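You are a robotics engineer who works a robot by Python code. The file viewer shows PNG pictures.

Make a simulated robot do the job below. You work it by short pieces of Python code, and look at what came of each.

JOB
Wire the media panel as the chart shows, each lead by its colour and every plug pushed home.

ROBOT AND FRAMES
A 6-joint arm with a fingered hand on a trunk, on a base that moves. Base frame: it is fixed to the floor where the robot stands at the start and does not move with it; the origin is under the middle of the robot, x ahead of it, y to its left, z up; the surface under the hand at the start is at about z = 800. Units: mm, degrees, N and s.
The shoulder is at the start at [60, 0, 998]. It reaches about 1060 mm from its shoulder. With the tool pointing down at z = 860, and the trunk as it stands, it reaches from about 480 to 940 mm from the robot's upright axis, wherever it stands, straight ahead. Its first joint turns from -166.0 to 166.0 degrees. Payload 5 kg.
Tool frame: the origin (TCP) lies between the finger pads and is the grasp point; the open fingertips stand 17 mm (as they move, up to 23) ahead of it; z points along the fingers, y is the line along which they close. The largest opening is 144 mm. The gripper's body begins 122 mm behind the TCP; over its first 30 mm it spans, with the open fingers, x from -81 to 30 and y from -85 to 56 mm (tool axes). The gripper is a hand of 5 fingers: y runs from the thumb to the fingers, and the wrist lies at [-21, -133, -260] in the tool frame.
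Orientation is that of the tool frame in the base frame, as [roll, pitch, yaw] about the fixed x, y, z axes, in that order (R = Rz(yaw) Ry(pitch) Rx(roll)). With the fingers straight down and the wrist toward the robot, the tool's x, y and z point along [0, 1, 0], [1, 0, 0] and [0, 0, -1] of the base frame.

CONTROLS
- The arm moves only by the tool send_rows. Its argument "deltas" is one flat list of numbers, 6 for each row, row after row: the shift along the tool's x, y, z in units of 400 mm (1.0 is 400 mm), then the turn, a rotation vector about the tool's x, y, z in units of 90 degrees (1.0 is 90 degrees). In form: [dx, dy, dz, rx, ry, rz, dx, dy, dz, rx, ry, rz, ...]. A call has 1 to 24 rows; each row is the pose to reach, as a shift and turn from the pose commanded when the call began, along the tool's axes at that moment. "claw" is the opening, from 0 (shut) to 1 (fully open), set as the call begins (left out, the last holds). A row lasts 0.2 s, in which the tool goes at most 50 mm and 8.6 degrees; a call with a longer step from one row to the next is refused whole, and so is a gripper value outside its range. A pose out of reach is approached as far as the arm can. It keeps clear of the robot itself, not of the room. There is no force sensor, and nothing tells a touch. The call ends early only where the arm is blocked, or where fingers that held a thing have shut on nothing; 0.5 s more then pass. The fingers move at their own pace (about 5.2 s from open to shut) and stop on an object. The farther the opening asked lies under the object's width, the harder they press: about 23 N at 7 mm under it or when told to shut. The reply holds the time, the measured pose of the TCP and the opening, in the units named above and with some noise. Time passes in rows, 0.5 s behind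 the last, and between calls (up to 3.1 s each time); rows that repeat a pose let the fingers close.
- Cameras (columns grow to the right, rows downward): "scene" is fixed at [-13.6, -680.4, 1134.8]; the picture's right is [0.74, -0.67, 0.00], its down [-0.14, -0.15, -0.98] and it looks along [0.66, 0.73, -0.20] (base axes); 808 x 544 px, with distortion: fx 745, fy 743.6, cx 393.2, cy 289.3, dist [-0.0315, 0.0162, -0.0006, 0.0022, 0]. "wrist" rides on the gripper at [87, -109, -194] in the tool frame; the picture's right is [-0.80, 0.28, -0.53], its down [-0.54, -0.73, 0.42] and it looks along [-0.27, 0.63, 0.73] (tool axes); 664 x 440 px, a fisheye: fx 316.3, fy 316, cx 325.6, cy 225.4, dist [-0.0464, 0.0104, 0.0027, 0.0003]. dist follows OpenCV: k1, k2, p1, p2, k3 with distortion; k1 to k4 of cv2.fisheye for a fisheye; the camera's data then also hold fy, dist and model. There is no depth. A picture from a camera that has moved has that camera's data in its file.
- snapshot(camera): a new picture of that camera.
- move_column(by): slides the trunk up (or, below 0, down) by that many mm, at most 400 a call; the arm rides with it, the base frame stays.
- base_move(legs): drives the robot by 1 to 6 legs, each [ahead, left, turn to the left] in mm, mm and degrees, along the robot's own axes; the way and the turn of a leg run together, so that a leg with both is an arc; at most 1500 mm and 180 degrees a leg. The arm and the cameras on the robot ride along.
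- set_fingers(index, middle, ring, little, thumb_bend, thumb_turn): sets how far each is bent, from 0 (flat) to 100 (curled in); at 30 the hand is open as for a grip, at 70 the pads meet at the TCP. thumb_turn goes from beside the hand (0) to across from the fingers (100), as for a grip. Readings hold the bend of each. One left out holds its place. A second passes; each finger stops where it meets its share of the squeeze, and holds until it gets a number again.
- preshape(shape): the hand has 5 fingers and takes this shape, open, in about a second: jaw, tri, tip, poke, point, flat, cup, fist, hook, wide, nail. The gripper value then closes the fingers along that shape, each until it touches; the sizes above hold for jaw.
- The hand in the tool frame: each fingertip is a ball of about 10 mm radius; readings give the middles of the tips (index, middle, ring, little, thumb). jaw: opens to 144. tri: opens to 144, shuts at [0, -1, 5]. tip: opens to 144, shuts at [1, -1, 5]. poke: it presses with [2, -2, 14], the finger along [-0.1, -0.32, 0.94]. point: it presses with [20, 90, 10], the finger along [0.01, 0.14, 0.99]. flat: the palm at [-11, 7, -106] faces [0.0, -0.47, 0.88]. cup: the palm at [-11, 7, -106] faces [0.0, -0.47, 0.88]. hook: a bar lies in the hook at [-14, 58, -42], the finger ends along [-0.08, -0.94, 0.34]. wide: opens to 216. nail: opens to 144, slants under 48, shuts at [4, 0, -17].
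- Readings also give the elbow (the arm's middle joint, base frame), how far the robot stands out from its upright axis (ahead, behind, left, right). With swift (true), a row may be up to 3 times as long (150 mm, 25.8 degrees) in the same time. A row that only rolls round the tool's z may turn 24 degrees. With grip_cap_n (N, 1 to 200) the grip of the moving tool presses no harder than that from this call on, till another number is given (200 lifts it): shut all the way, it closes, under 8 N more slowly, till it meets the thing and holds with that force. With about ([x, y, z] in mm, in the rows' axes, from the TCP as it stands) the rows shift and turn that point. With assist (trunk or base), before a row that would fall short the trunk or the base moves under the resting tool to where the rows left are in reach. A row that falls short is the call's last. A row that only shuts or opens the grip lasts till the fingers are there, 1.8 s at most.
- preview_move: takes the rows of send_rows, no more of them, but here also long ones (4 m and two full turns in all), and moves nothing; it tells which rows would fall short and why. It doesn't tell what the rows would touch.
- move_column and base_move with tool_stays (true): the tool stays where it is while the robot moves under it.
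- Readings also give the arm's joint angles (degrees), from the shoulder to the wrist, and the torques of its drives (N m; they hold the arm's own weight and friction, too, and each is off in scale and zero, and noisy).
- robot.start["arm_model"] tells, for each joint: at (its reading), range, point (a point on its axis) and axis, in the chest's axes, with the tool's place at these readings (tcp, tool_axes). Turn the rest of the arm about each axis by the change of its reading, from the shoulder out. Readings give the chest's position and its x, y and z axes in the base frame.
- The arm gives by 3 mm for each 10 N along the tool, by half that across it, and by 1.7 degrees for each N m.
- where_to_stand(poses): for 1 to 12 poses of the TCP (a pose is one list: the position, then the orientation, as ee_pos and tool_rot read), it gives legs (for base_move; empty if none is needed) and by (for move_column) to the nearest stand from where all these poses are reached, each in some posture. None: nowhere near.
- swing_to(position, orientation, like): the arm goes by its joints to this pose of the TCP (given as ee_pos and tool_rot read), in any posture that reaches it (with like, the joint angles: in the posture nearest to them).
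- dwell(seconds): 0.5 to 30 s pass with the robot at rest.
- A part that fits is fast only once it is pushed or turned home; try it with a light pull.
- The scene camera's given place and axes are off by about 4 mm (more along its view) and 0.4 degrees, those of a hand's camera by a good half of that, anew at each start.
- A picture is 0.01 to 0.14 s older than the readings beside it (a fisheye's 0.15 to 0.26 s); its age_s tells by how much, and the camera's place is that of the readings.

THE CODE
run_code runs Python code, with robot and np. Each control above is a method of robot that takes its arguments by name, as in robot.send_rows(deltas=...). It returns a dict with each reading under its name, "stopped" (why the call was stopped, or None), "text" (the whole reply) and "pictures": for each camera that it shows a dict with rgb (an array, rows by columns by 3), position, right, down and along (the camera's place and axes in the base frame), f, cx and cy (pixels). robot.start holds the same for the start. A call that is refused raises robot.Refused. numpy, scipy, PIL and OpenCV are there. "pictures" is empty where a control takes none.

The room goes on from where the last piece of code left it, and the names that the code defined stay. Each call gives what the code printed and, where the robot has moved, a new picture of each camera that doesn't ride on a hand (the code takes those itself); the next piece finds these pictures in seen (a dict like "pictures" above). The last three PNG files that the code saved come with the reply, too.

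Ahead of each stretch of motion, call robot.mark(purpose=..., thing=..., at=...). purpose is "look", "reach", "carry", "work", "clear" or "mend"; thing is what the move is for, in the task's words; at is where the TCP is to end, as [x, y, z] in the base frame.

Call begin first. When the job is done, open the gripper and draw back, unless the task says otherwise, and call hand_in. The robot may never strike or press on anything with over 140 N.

Request:
begin()

```text
The code runs in /workdir/runs/start0.
time: 0.0
ee_pos: [537.5, -44.9, 1139.7]
tool_rot: [-180.0, -0.1, 89.9]
grip_width: 143.9
shape: jaw
bend: [30.0, 30.0, 30.0, 30.0, 30.0, 97.0]
fingertips: [[9.5, 81.5, 4.7], [-15.5, 82.3, 5.7], [-39.1, 82.8, -0.7], [-61.2, 79.6, -26.1], [-0.2, -83.6, 2.7]]
joint angles: [10.9, -16.0, 0.0, 104.3, -9.7, 65.0, -31.0]
joint torques: [0.03, -13.62, -0.19, -15.53, 0.44, -2.04, 0.14]
elbow: [-0.5, 9.5, 1350.4]
trunk travel left (down, up): [-407.0, 183.0]
robot x, y, heading: [1.1, 0.6, 0.2]
stands out: [644.0, 319.0, 319.0, 319.0]
chest position: [0.2, 0.0, 997.8]
chest axes: [[1.0, 0.0, -0.0004], [0.0, 1.0, -0.0003], [0.0004, 0.0003, 1.0]]
at 0 s; pictures: scene
```

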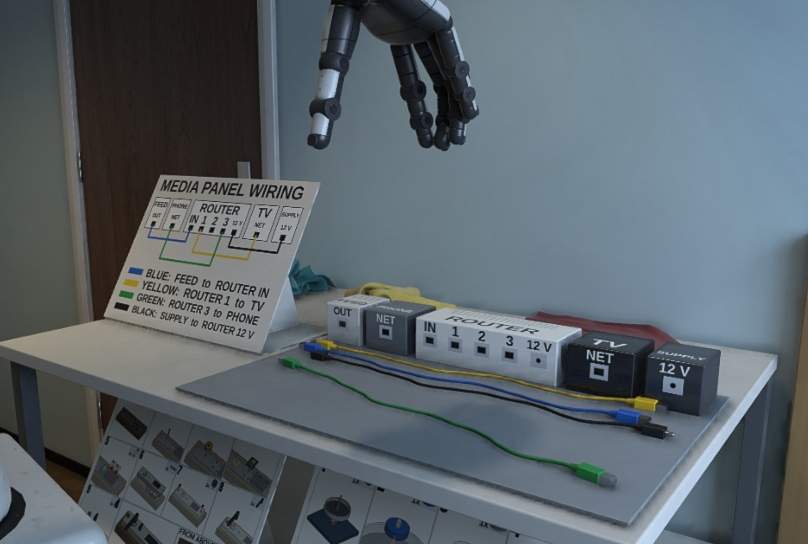

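```python
import numpy as np, cv2
from PIL import Image
print({k:v for k,v in robot.start.items() if k not in('pictures','text')})
s=robot.snapshot(camera='scene'); w=robot.snapshot(camera='wrist')
S0=s['pictures']['scene']; W0=w['pictures']['wrist']
for P in (S0,W0): print({k:v for k,v in P.items() if k!='rgb'})
Image.fromarray(W0['rgb']).resize((1328,880),Image.LANCZOS).save('w.png')
Image.fromarray(S0['rgb'][270:520,260:760]).resize((2000,1000),Image.LANCZOS).save('s.png')
Image.fromarray(S0['rgb'][160:370,90:340]).resize((1250,1050),Image.LANCZOS).save('c.png')
```

```text
{'stopped': None, 'time': 0.0, 'ee_pos': [537.5, -44.9, 1139.7], 'tool_rot': [-180.0, -0.1, 89.9], 'grip_width': 143.9, 'shape': 'jaw', 'bend': [30.0, 30.0, 30.0, 30.0, 30.0, 97.0], 'fingertips': [[9.5, 81.5, 4.7], [-15.5, 82.3, 5.7], [-39.1, 82.8, -0.7], [-61.2, 79.6, -26.1], [-0.2, -83.6, 2.7]], 'joint angles': [10.9, -16.0, 0.0, 104.3, -9.7, 65.0, -31.0], 'joint torques': [0.03, -13.62, -0.19, -15.53, 0.44, -2.04, 0.14], 'elbow': [-0.5, 9.5, 1350.4], 'trunk travel left (down, up)': [-407.0, 183.0], 'robot x, y, heading': [1.1, 0.6, 0.2], 'stands out': [644.0, 319.0, 319.0, 319.0], 'chest position': [0.2, 0.0, 997.8], 'chest axes': [[1.0, 0.0, -0.0004], [0.0, 1.0, -0.0003], [0.0004, 0.0003, 1.0]], 'arm_model': {'at': [10.93, -15.97, 0.0, 104.29, -9.71, 64.98, -30.96], 'range': [[-164.0, 164.0], [-84.0, 118.0], [0.0, 0.0], [2.0, 147.0], [-164.0, 164.0], [-164.0, 164.0], [-172.0, 172.0]], 'point': [[59.7, -0.2, -171.4], [59.6, -0.3, 0.3], [30.9, 5.2, 102.3], [0.9, 10.9, 351.1], [128.6, -13.8, 394.1], [402.4, -66.6, 402.4], [444.5, -66.6, 346.5]], 'axis': [[0.0004, 0.0003, -1.0], [0.1895, 0.9819, 0.0004], [0.0, 0.0, 0.0], [0.1895, 0.9819, 0.0004], [0.9814, -0.1895, 0.0296], [0.6569, 0.7425, -0.1308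], [0.6022, 0.0002, -0.7984]], 'slides': [False, False, False, False, False, False, False], 'tcp': [535.8, -45.2, 142.2], 'tool_axes': [[0.0001, 1.0, 0.0003], [1.0, -0.0001, 0.0004], [0.0004, 0.0003, -1.0]]}}
{'position': array([ -13.6, -680.4, 1134.8]), 'right': array([ 0.7411, -0.6714,  0.    ]), 'down': array([-0.1352, -0.1493, -0.9795]), 'along': array([ 0.6576,  0.7259, -0.2014]), 'f': 745.0, 'cx': 393.2, 'cy': 289.3, 'fy': 743.6, 'dist': array([-0.0315,  0.0162, -0.0006,  0.0022,  0.    ]), 'model': 'radial', 'age_s': 0.083}
{'position': array([ 428. ,   41. , 1333.1]), 'right': array([ 0.2854, -0.7962,  0.5336]), 'down': array([-0.7253, -0.5434, -0.4229]), 'along': array([ 0.6266, -0.2663, -0.7324]), 'f': 316.3, 'cx': 325.6, 'cy': 225.4, 'fy': 316.0, 'dist': array([-0.0464,  0.0104,  0.0027,  0.0003]), 'model': 'fisheye', 'age_s': 0.222}
at 0 s; pictures: w.png, s.png, c.png
```

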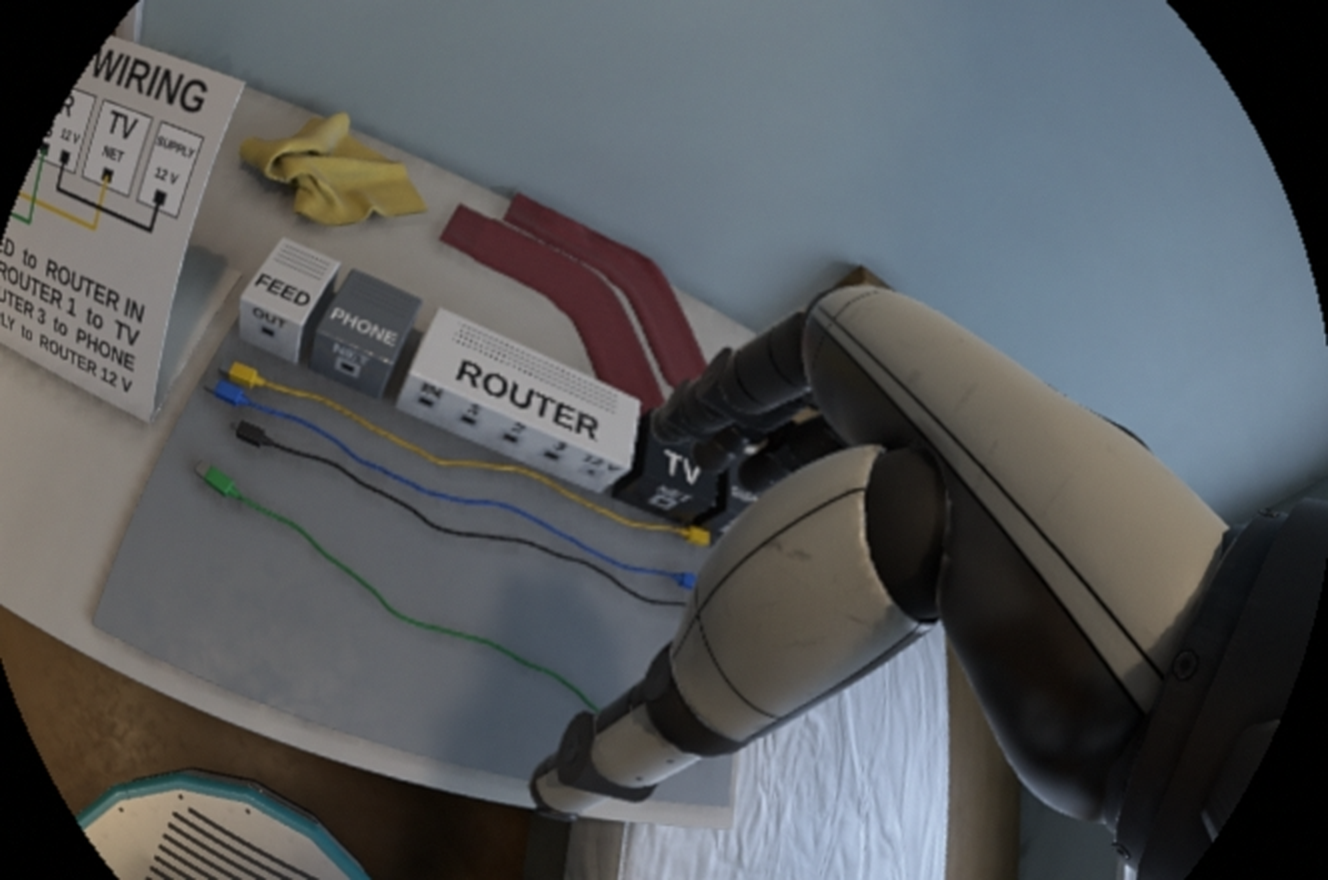

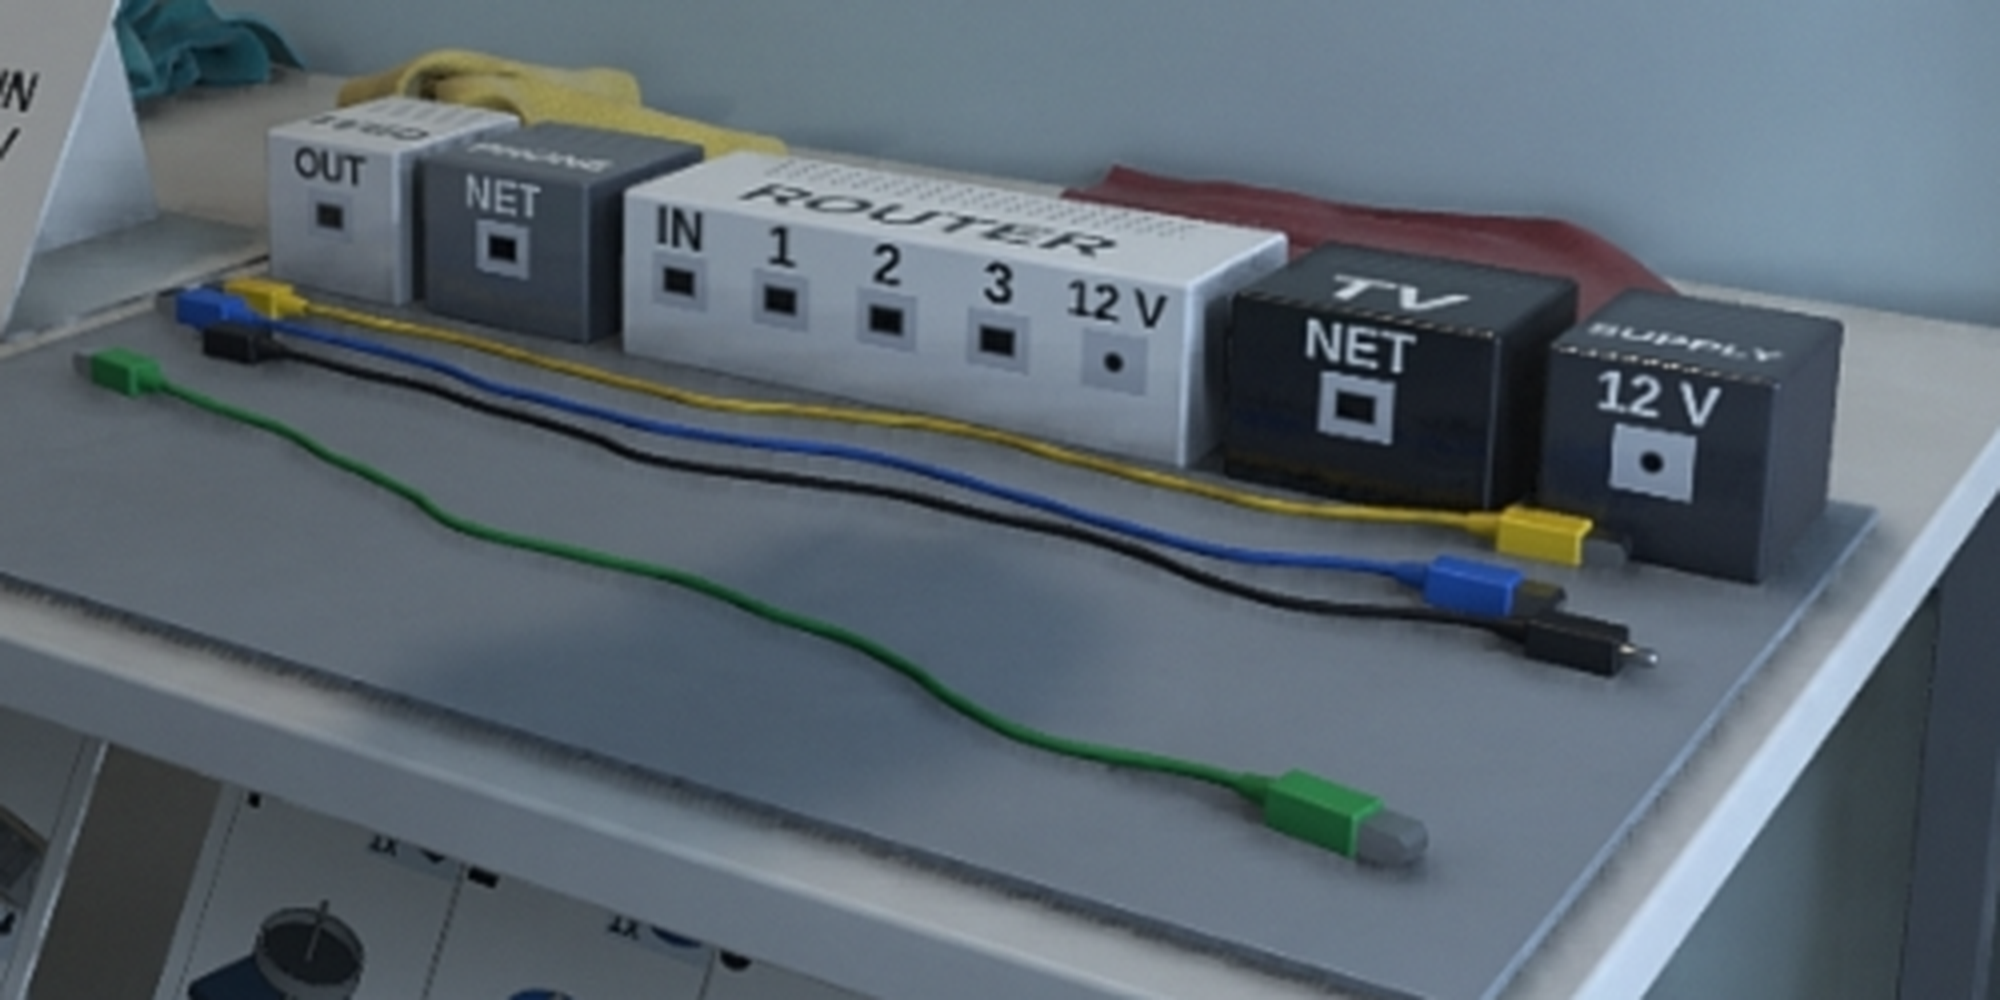

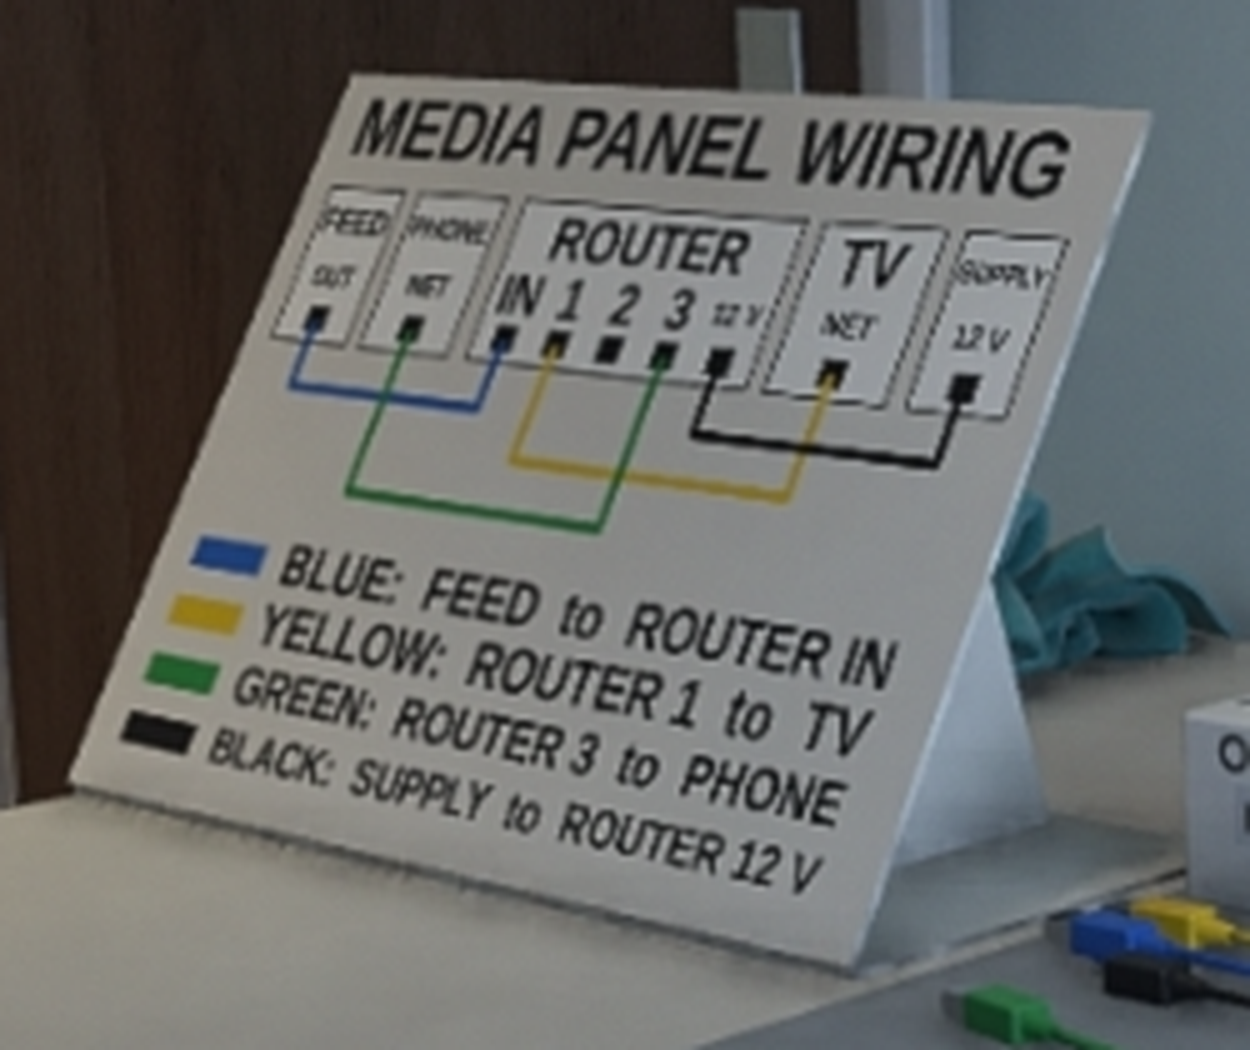

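```python
from scipy.spatial.transform import Rotation as Rot, Slerp
from scipy.optimize import least_squares
np.set_printoptions(precision=2,suppress=True,linewidth=160)
def Kmat(P): return np.array([[P['f'],0,P['cx']],[0,P['fy'],P['cy']],[0,0,1.]])
def Rcam(P):
    M=np.array([P['right'],P['down'],P['along']],float)
    u,s,vt=np.linalg.svd(M); return u@vt
def ray(P,uv):
    uv=np.array(uv,float).reshape(-1,1,2)
    if P['model']=='fisheye': n=cv2.fisheye.undistortPoints(uv,Kmat(P),np.array(P['dist'],float))
    else: n=cv2.undistortPoints(uv,Kmat(P),np.array(P['dist'],float))
    n=n.reshape(-1,2); d=np.c_[n,np.ones(len(n))]@Rcam(P)
    d/=np.linalg.norm(d,axis=1,keepdims=True)
    return d if len(d)>1 else d[0]
def proj(P,X):
    X=np.array(X,float); one=X.ndim==1; X=X.reshape(-1,3)
    c=(X-P['position'])@Rcam(P).T
    if P['model']=='fisheye':
        r=np.hypot(c[:,0],c[:,1]); th=np.arctan2(r,c[:,2]); k=P['dist']
        td=th*(1+k[0]*th**2+k[1]*th**4+k[2]*th**6+k[3]*th**8)
        uv=np.c_[P['f']*td*c[:,0]/r+P['cx'],P['fy']*td*c[:,1]/r+P['cy']]
    else:
        uv=cv2.projectPoints(c.reshape(-1,1,3),np.zeros(3),np.zeros(3),Kmat(P),np.array(P['dist'],float))[0].reshape(-1,2)
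    return uv[0] if one else uv
def onz(P,uv,z):
    d=ray(P,uv); return P['position']+d*((z-P['position'][2])/d[...,2:3])
def onx(P,uv,x):
    d=ray(P,uv); return P['position']+d*((x-P['position'][0])/d[...,0:1])
def tri(obs):
    A=np.zeros((3,3));b=np.zeros(3)
    for P,uv in obs:
        d=ray(P,uv);M=np.eye(3)-np.outer(d,d);A+=M;b+=M@P['position']
    X=np.linalg.solve(A,b)
    return X,[np.round(proj(P,X)-np.array(uv),1) for P,uv in obs]
def snap(cam,n=6):
    Ps=[];rs=[]
    for i in range(n):
        r=robot.snapshot(camera=cam);Ps.append(r['pictures'][cam]);rs.append(r)
    P=dict(Ps[-1]); P['rgb']=np.mean([p['rgb'].astype(np.float32) for p in Ps],0)
    for k in('position','right','down','along'): P[k]=np.mean([p[k] for p in Ps],0)
    P['rs']=[{k:v for k,v in r.items() if k not in('pictures',)} for r in rs]
    return P
def crop(P,box,sc,name=None,gam=1.0,marks=None,grid=10,lines=None):
    x0,y0,x1,y1=[int(round(v)) for v in box]
    im=np.clip(P['rgb'].astype(np.float32),0,255)
    M=np.array([[sc,0,-x0*sc],[0,sc,-y0*sc]],float)   # pixel centre x0,y0 -> 0,0
    o=cv2.warpAffine(im,M,(int((x1-x0)*sc),int((y1-y0)*sc)),flags=cv2.INTER_CUBIC)
    o=(255*(np.clip(o,0,255)/255)**gam).astype(np.uint8).copy()
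    if grid:
        for x in range(-(-x0//grid)*grid,x1,grid):
            cv2.line(o,(int((x-x0)*sc),0),(int((x-x0)*sc),8),(255,255,0),1);cv2.putText(o,str(x),(int((x-x0)*sc)-12,20),0,0.4,(255,255,0),1)
        for y in range(-(-y0//grid)*grid,y1,grid):
            cv2.line(o,(0,int((y-y0)*sc)),(8,int((y-y0)*sc)),(255,255,0),1);cv2.putText(o,str(y),(10,int((y-y0)*sc)+4),0,0.4,(255,255,0),1)
    if marks is not None:
        for m in marks: cv2.drawMarker(o,(int(round((m[0]-x0)*sc)),int(round((m[1]-y0)*sc))),(255,0,0),cv2.MARKER_CROSS,9,1)
    if lines is not None:
        for a,b in lines: cv2.line(o,(int(round((a[0]-x0)*sc)),int(round((a[1]-y0)*sc))),(int(round((b[0]-x0)*sc)),int(round((b[1]-y0)*sc))),(255,0,255),1,cv2.LINE_AA)
    if name: Image.fromarray(o).save(name)
    return o
S0=snap('scene',10);W0=snap('wrist',10)
print(W0['rs'][-1]); print(W0['position'])
crop(W0,(90,110,230,260),9,'a.png',0.7)
crop(W0,(190,150,380,310),8,'b.png',0.7)
crop(S0,(270,285,440,385),10,'c.png',0.7)
```

```text
{'stopped': None, 'text': 'taken', 'taken': ''}
[ 428.    41.  1333.1]
at 0 s; pictures: a.png, b.png, c.png
```

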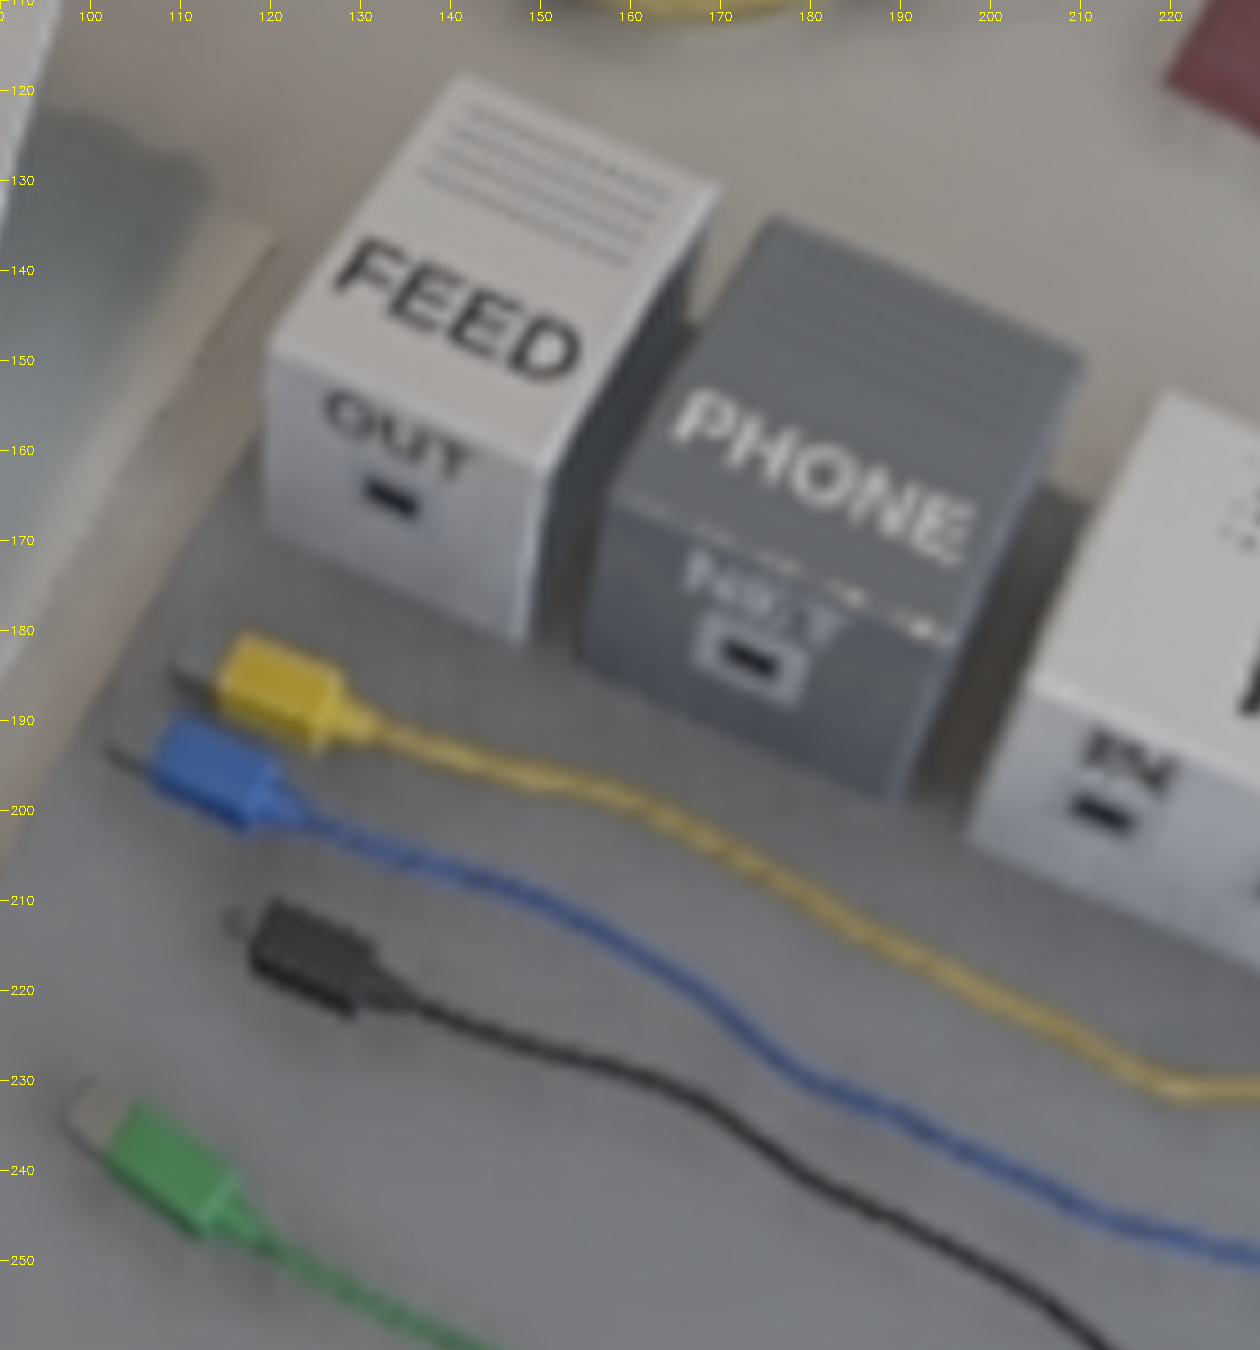

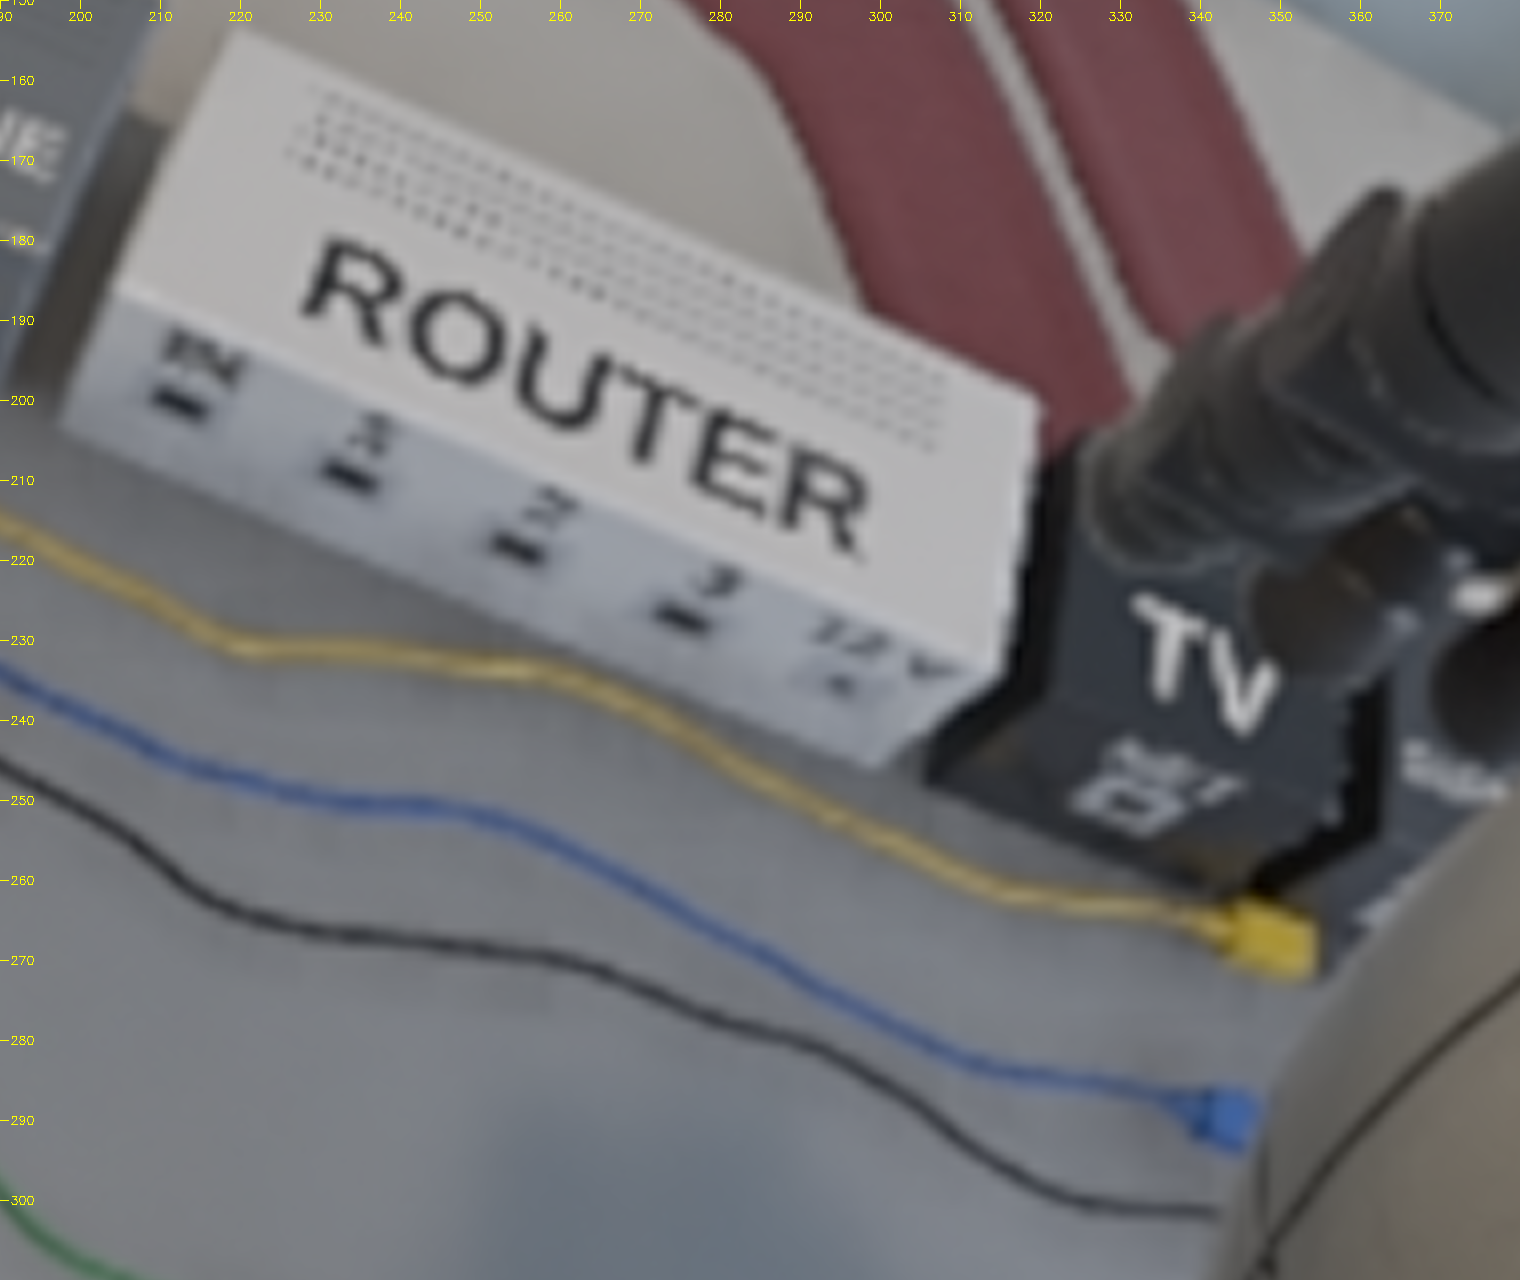

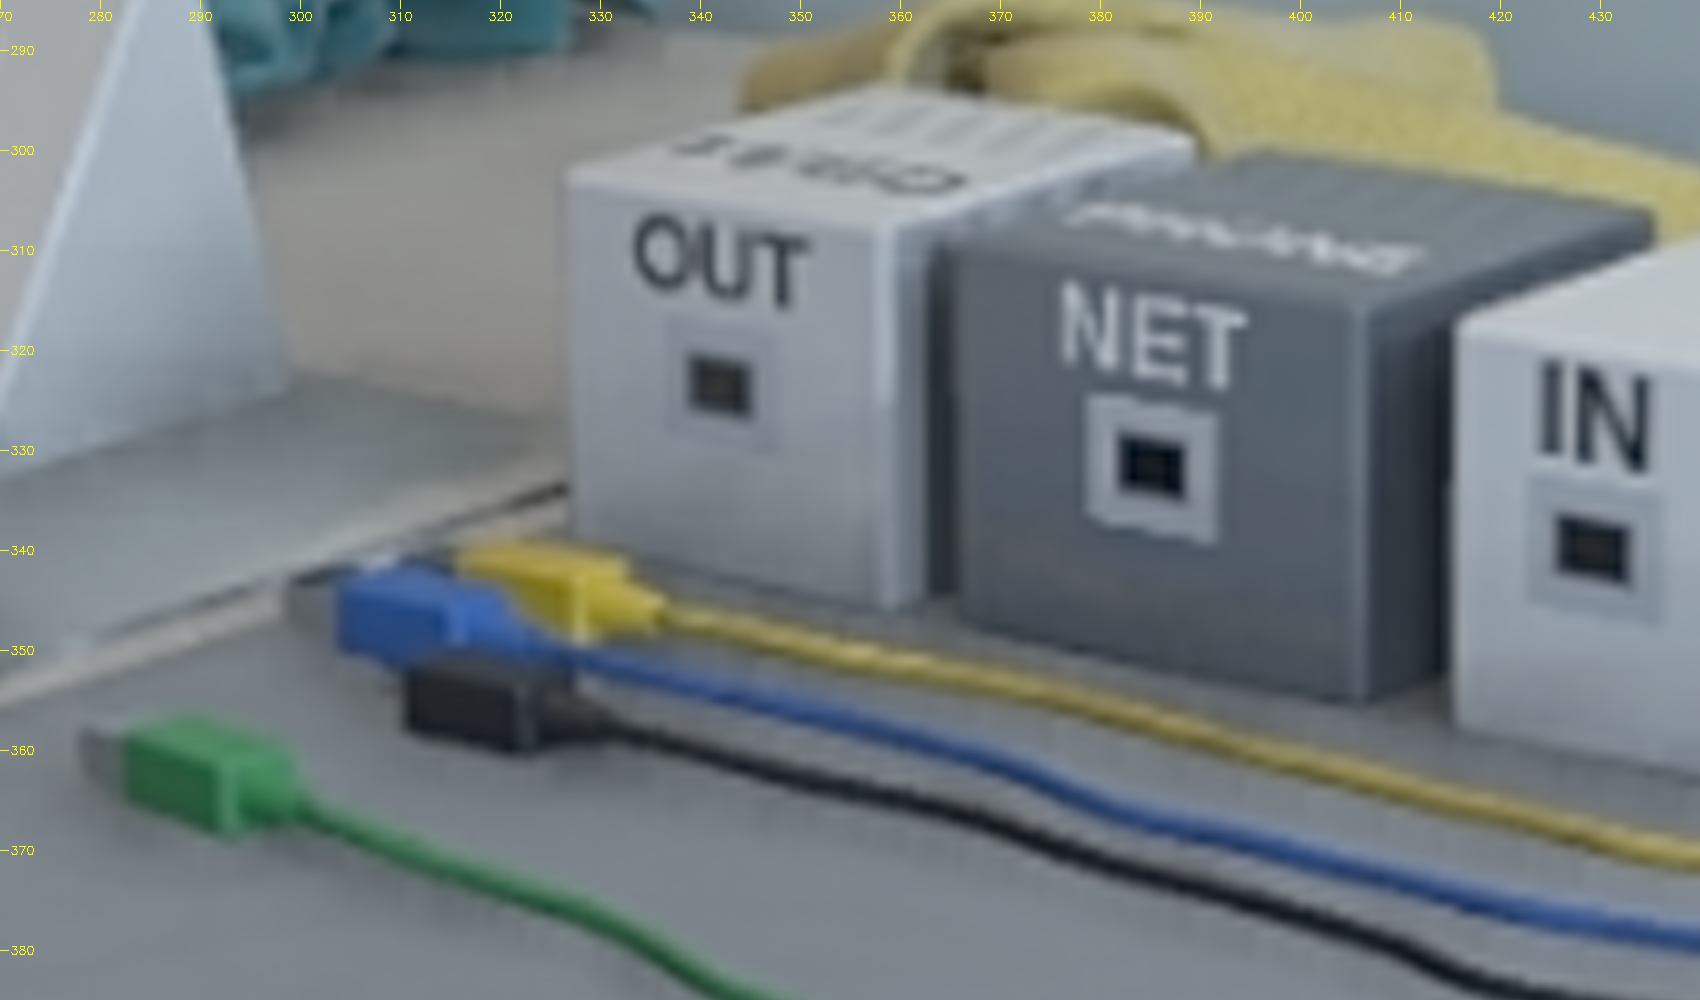

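```python
crop(S0,(410,300,590,400),10,'a.png',0.7)
crop(S0,(560,320,740,450),10,'b.png',0.7)
crop(S0,(555,450,635,500),18,'c.png',0.7)
```

```text
at 0 s; pictures: a.png, b.png, c.png
```

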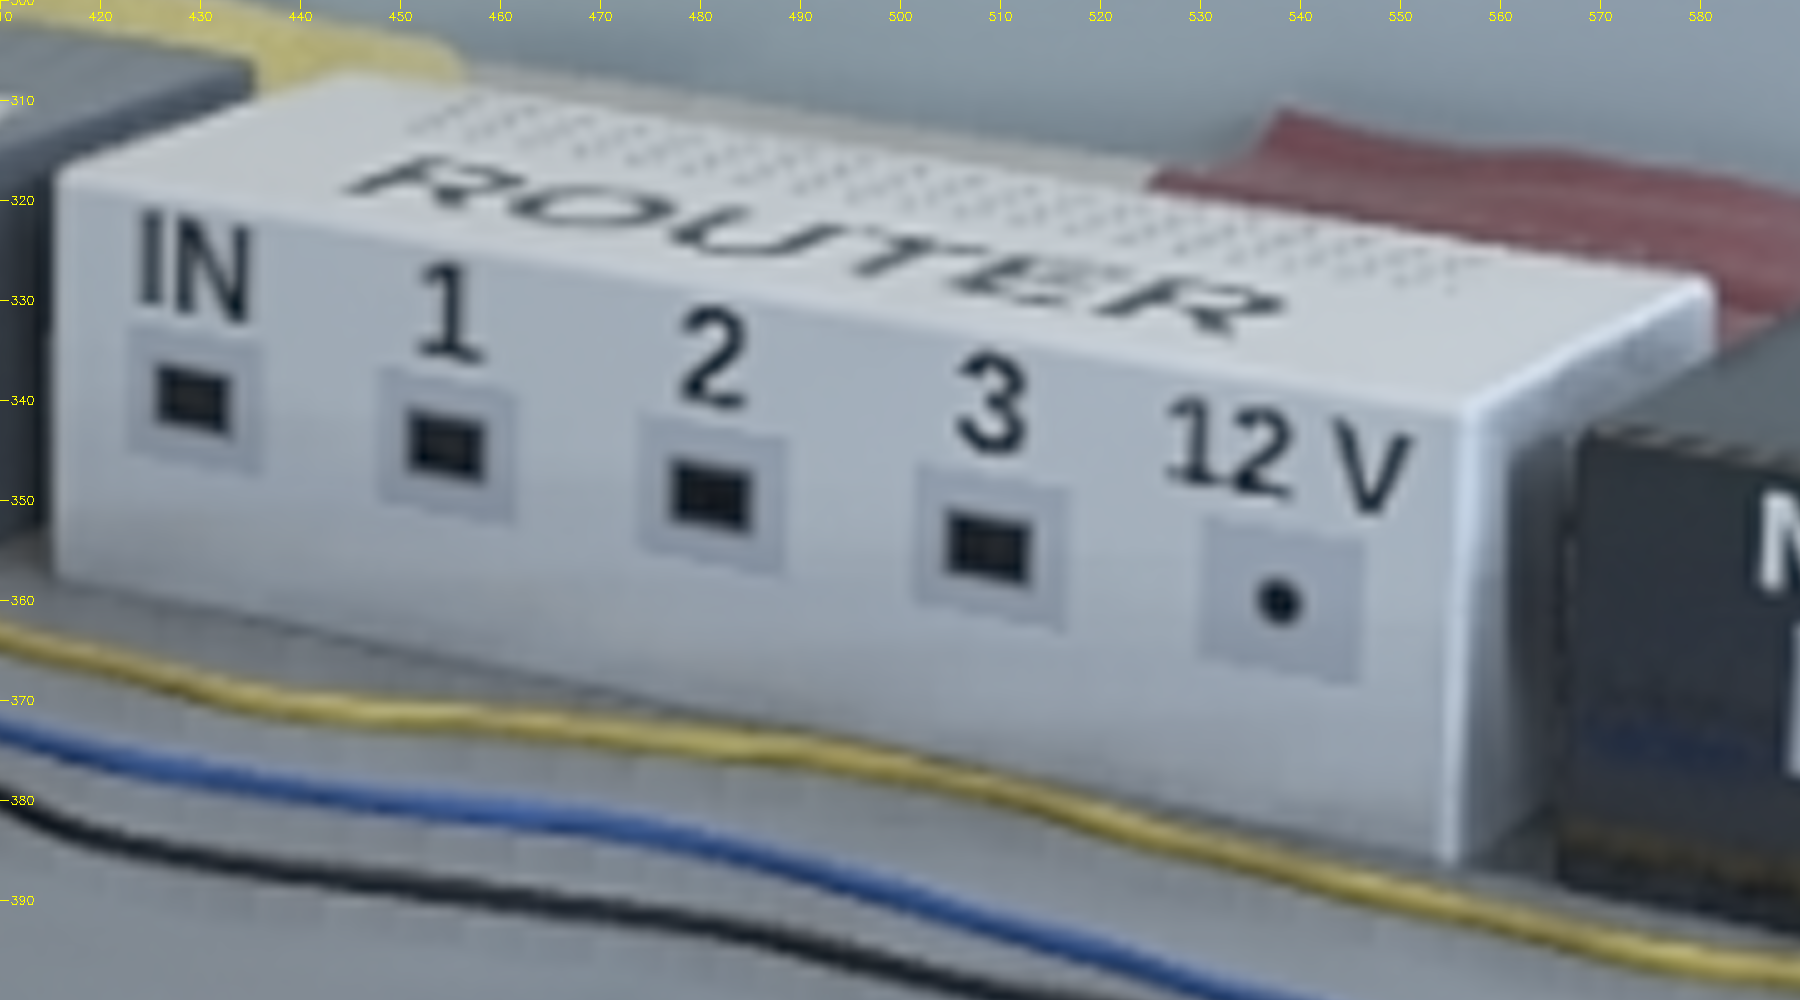

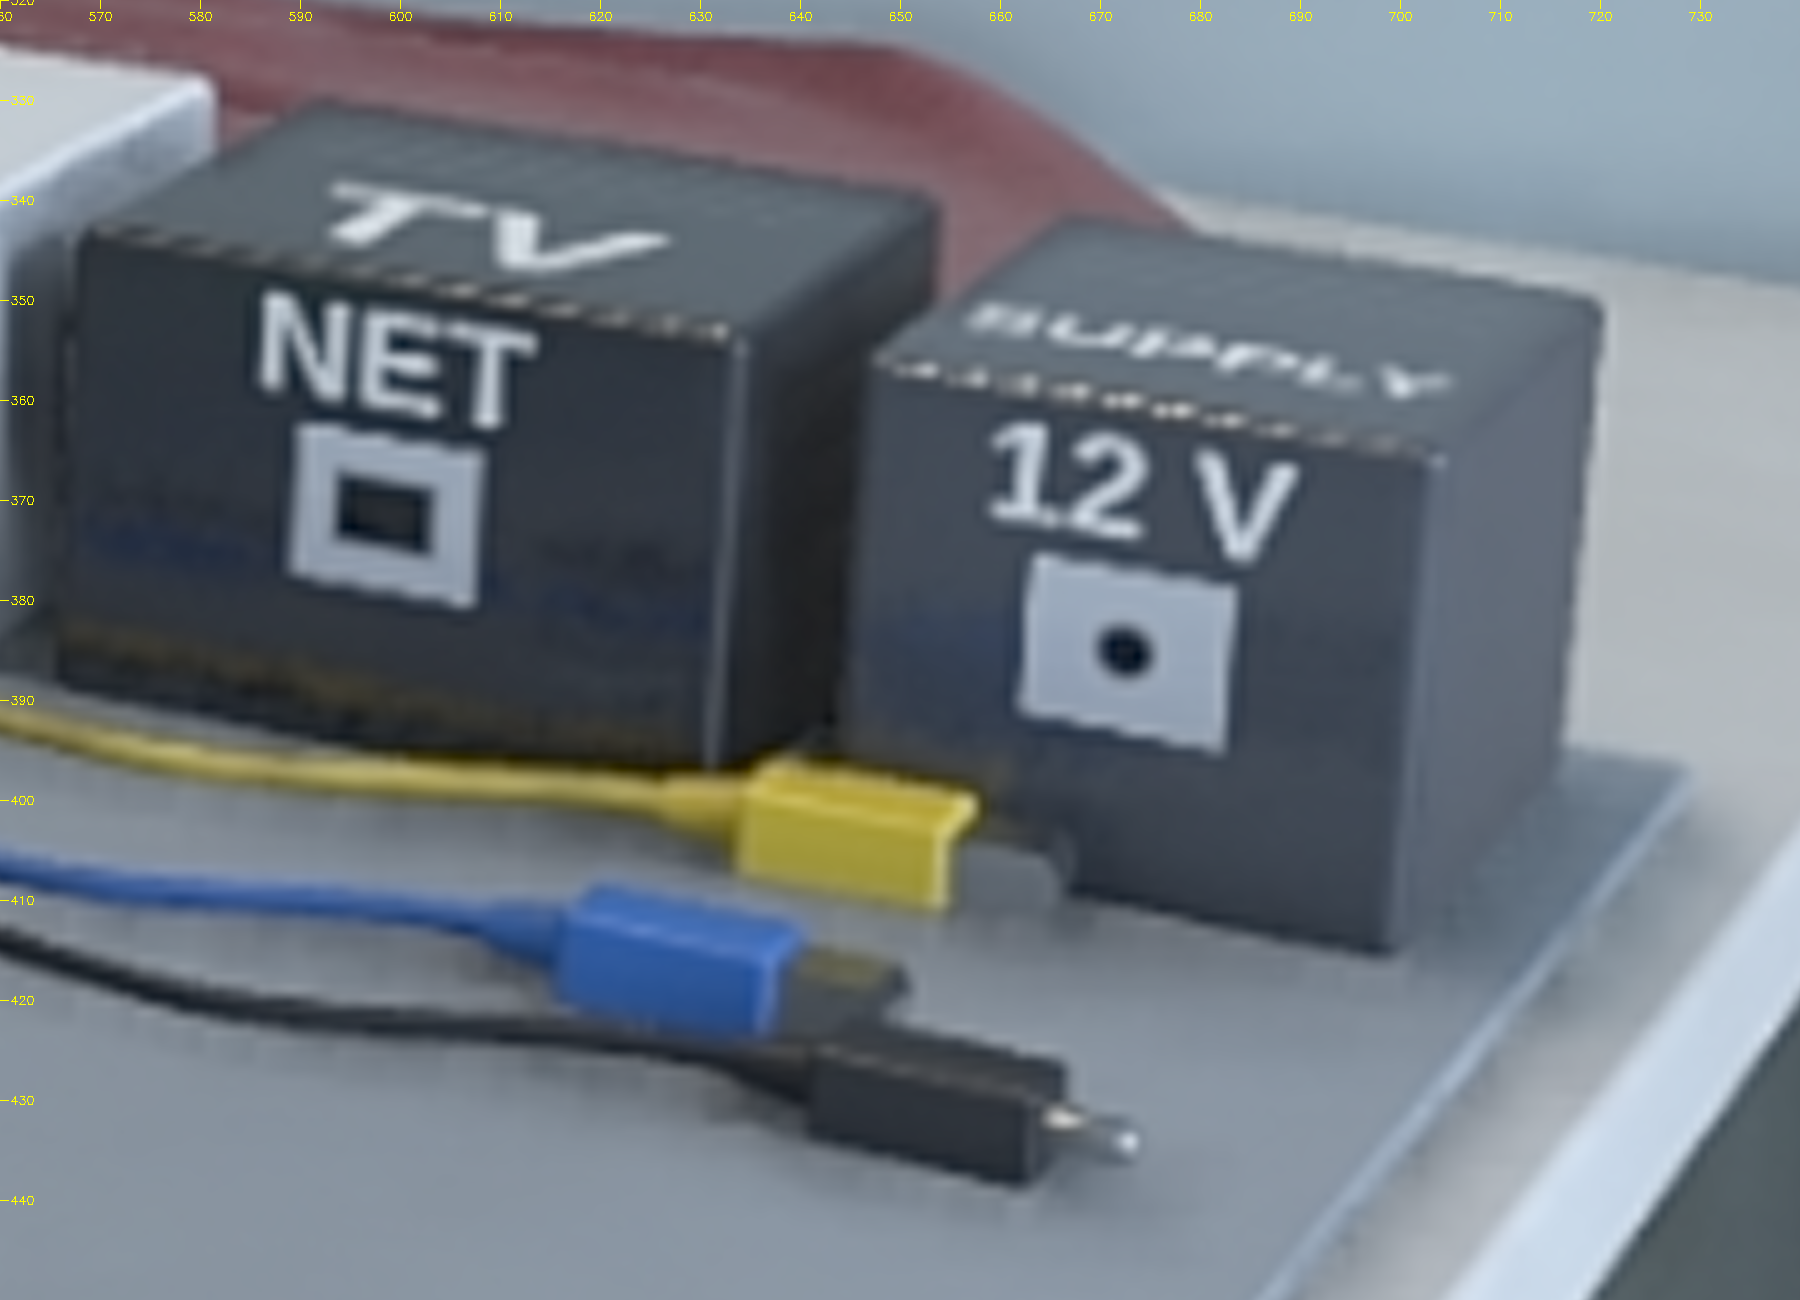

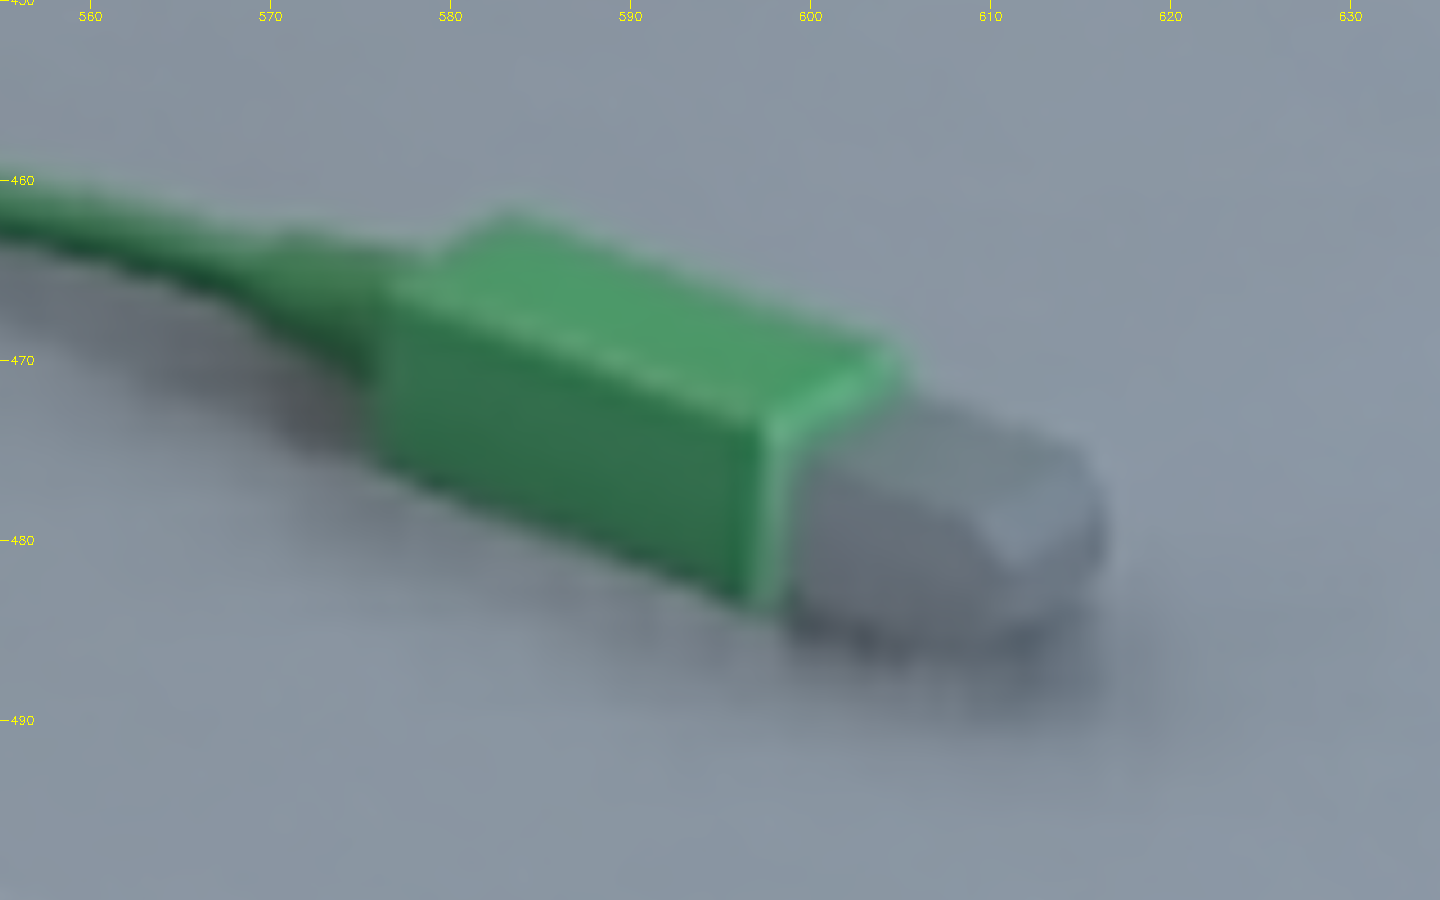

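```python
sockS={'FEED':(342.0,323.6),'PHONE':(385.2,331.7),'IN':(429.3,340.0),'1':(454.6,344.6),'2':(481.1,349.6),'3':(508.9,354.8),'12V':(537.9,360.2),'TV':(598.5,371.5),'SUP':(672.5,385.2)}
sockW={'FEED':(90+391/9,110+499/9),'PHONE':(90+749/9,110+659/9),'IN':(190+178/8,150+403/8),'1':(190+349/8,150+476/8),'2':(190+518/8,150+547/8),'3':(190+682/8,150+617/8),'12V':(190+841/8,150+684/8),'TV':(190+1127/8,150+805/8)}
for k in sockW: print(k,*tri([(S0,sockS[k]),(W0,sockW[k])]))
oth={'rtl':((415.6,317.6),(204.3,186.3)),'rtr':((556.6,341.3),(315.0,233.6)),'rbl':((415.4,357.8),(197.5,203.3)),'rbr':((555,386.5),(299.3,246.2)),'rtbr':((581.5,328),(320.2,199.8)),'rtbl':((445,307),(219.5,153.2)),
'gL':((290.5,359.5),(109,239)),'kL':((319,352.3),(125.3,214.5)),'bL':((312,343.7),(114.3,194.5)),'yL':((324.5,340.8),(121.3,185.3)),'yR':((645.8,399.5),(349.5,266.3)),'matFL':((175.5,387.5),(47,310.5))}
for k,(a,b) in oth.items(): print(k,*tri([(S0,a),(W0,b)]))
```

```text
FEED [714.42 250.36 834.73] [array([-1.1,  0.3]), array([ 0.9, -0.4])]
PHONE [733.3  164.92 834.47] [array([-0.9,  0.3]), array([ 0.8, -0.3])]
IN [750.94  84.66 834.19] [array([-0.8,  0.4]), array([ 0.7, -0.3])]
1 [760.35  41.22 834.43] [array([-0.7,  0.3]), array([ 0.5, -0.2])]
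2 [770.    -2.07 834.36] [array([-0.5,  0.3]), array([ 0.4, -0.2])]
3 [779.36 -45.39 834.3 ] [array([-0.5,  0.3]), array([ 0.4, -0.2])]
12V [788.57 -88.65 834.39] [array([-0.4,  0.2]), array([ 0.3, -0.1])]
TV [ 806.37 -172.37  834.22] [array([-0.4,  0.3]), array([ 0.3, -0.1])]
rtl [745.68 108.91 865.41] [array([-0.7,  0.3]), array([ 0.6, -0.3])]
rtr [ 794.6  -114.37  865.99] [array([ 0.2, -0.2]), array([-0.2,  0.1])]
rbl [746.08 108.56 802.24] [array([-0.4,  0.2]), array([ 0.3, -0.1])]
rbr [ 794.35 -114.73  802.04] [array([-0.2,  0.1]), array([ 0.1, -0.1])]
rtbr [877.76 -96.88 866.04] [array([-0.1,  0.1]), array([ 0.1, -0. ])]
rtbl [828.36 126.72 866.06] [array([-0.6,  0.3]), array([ 0.5, -0.2])]
gL [579.92 202.3  812.35] [array([-0.9,  0.1]), array([ 0.7, -0.3])]
kL [635.3 206.1 811.6] [array([-0.7,  0.1]), array([ 0.5, -0.2])]
bL [652.97 248.51 812.96] [array([-0.7,  0.1]), array([ 0.5, -0.2])]
yL [677.48 249.76 812.67] [array([-1.3,  0.3]), array([ 1. , -0.4])]
yR [ 814.92 -237.09  811.32] [array([-0.1,  0.1]), array([ 0.1, -0. ])]
matFL [411.22 230.41 800.85] [array([-0.4, -0. ]), array([ 0.3, -0.1])]
at 0 s; pictures: none, as the robot has not moved
```

```python
SK={k:tri([(S0,sockS[k]),(W0,sockW[k])])[0] for k in sockW}
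A=np.array(list(SK.values())); c=A.mean(0); d=np.linalg.svd(A-c)[2][0]; d*=np.sign(d[1])
PA=np.degrees(np.arctan2(d[1],d[0]))-90; print('panel angle',PA)
def setpanel(a):
    global PA,N_,U_,RP
    PA=a; a=np.radians(a); N_=np.array([np.cos(a),np.sin(a),0]);U_=np.array([-np.sin(a),np.cos(a),0]);RP=np.array([N_,U_,[0,0,1]]).T
setpanel(PA)
toP=lambda X:np.array(X)@RP
frP=lambda X:np.array(X,float)@RP.T
for k in SK: print(k,toP(SK[k]))
NF=toP(c)[0]
def onn(P,uv,n):
    d=ray(P,uv); return P['position']+d*((n-P['position']@N_)/(d@N_))
print('SUP',toP(onn(S0,sockS['SUP'],NF)))
for uv in[(593.7,367),(603.5,368.7),(603.1,375.8),(593.3,374),(589.8,362),(608.6,365),(607.4,381),(588.7,377.5),(669.7,385),(675.4,385.5)]: print(toP(onn(S0,uv,NF)))
print('green R')
for uv in[(575.7,475.6),(597.6,484.3)]: print(toP(onz(S0,uv,802)))
for z in(811,812,813):
  print([toP(onz(S0,uv,z)) for uv in[(576.2,465.5),(598.2,473.6),(605.3,469.3),(583.6,461.5)]])
def ortho(P,z,nr,ur,sc,name=None,gam=0.7,grid=20,polys=None):
    n=np.arange(nr[1],nr[0],-1/sc);u=np.arange(ur[1],ur[0],-1/sc)
    UU,NN=np.meshgrid(u,n);X=frP(np.c_[NN.ravel(),UU.ravel(),np.full(NN.size,z)])
    uv=proj(P,X).reshape(len(n),len(u),2).astype(np.float32)
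    o=cv2.remap(P['rgb'].astype(np.float32),uv[...,0],uv[...,1],cv2.INTER_CUBIC)
    o=(255*(np.clip(o,0,255)/255)**gam).astype(np.uint8).copy()
    for a in range(int(-(-ur[0]//grid)*grid),int(ur[1]),grid):
        x=int((ur[1]-a)*sc);cv2.line(o,(x,0),(x,8),(255,255,0),1);cv2.putText(o,str(a),(x-14,20),0,0.4,(255,255,0),1)
    for a in range(int(-(-nr[0]//grid)*grid),int(nr[1]),grid):
        y=int((nr[1]-a)*sc);cv2.line(o,(0,y),(8,y),(255,255,0),1);cv2.putText(o,str(a),(10,y+4),0,0.4,(255,255,0),1)
    if name: Image.fromarray(o).save(name)
    return o
ortho(W0,808,(400,860),(-540,240),2,'a.png');ortho(S0,806,(400,860),(-540,240),2,'b.png')
crop(S0,(0,330,808,544),2.4,'c.png',0.6,grid=50)
print('base',[toP(onz(W0,uv,z)) for uv in[(95,385),(140,398),(180,435)] for z in(250,)])
```

```text
panel angle 12.28930211062449
FEED [751.34  92.56 834.73]
PHONE [751.6    5.06 834.47]
IN [751.75 -77.11 834.19]
1 [ 751.7  -121.56  834.43]
2 [ 751.91 -165.92  834.36]
3 [ 751.84 -210.23  834.3 ]
12V [ 751.63 -254.46  834.39]
TV [ 751.21 -340.05  834.22]
SUP [ 751.62 -434.6   834.48]
[ 751.62 -333.68  839.52]
[ 751.62 -346.83  839.62]
[ 751.62 -346.88  829.97]
[ 751.62 -333.69  829.94]
[ 751.62 -328.06  845.33]
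[ 751.62 -353.23  845.79]
[ 751.62 -352.97  824.06]
[ 751.62 -327.76  823.99]
[ 751.62 -431.26  834.08]
[ 751.62 -438.07  834.77]
green R
[ 509.97 -408.97  802.  ]
[ 504.1  -433.81  802.  ]
[array([ 513.9 , -407.41,  811.  ]), array([ 508.79, -432.12,  811.  ]), array([ 522.21, -434.39,  811.  ]), array([ 527.2 , -409.92,  811.  ])]
[array([ 511.82, -408.2 ,  812.  ]), array([ 506.73, -432.83,  812.  ]), array([ 520.1 , -435.09,  812.  ]), array([ 525.08, -410.7 ,  812.  ])]
[array([ 509.75, -408.99,  813.  ]), array([ 504.67, -433.54,  813.  ]), array([ 518.  , -435.79,  813.  ]), array([ 522.97, -411.48,  813.  ])]
base [array([312.78,  98.38, 250.  ]), array([326.27, -57.29, 250.  ]), array([ 238.32, -208.14,  250.  ])]
at 0 s; pictures: a.png, b.png, c.png
```

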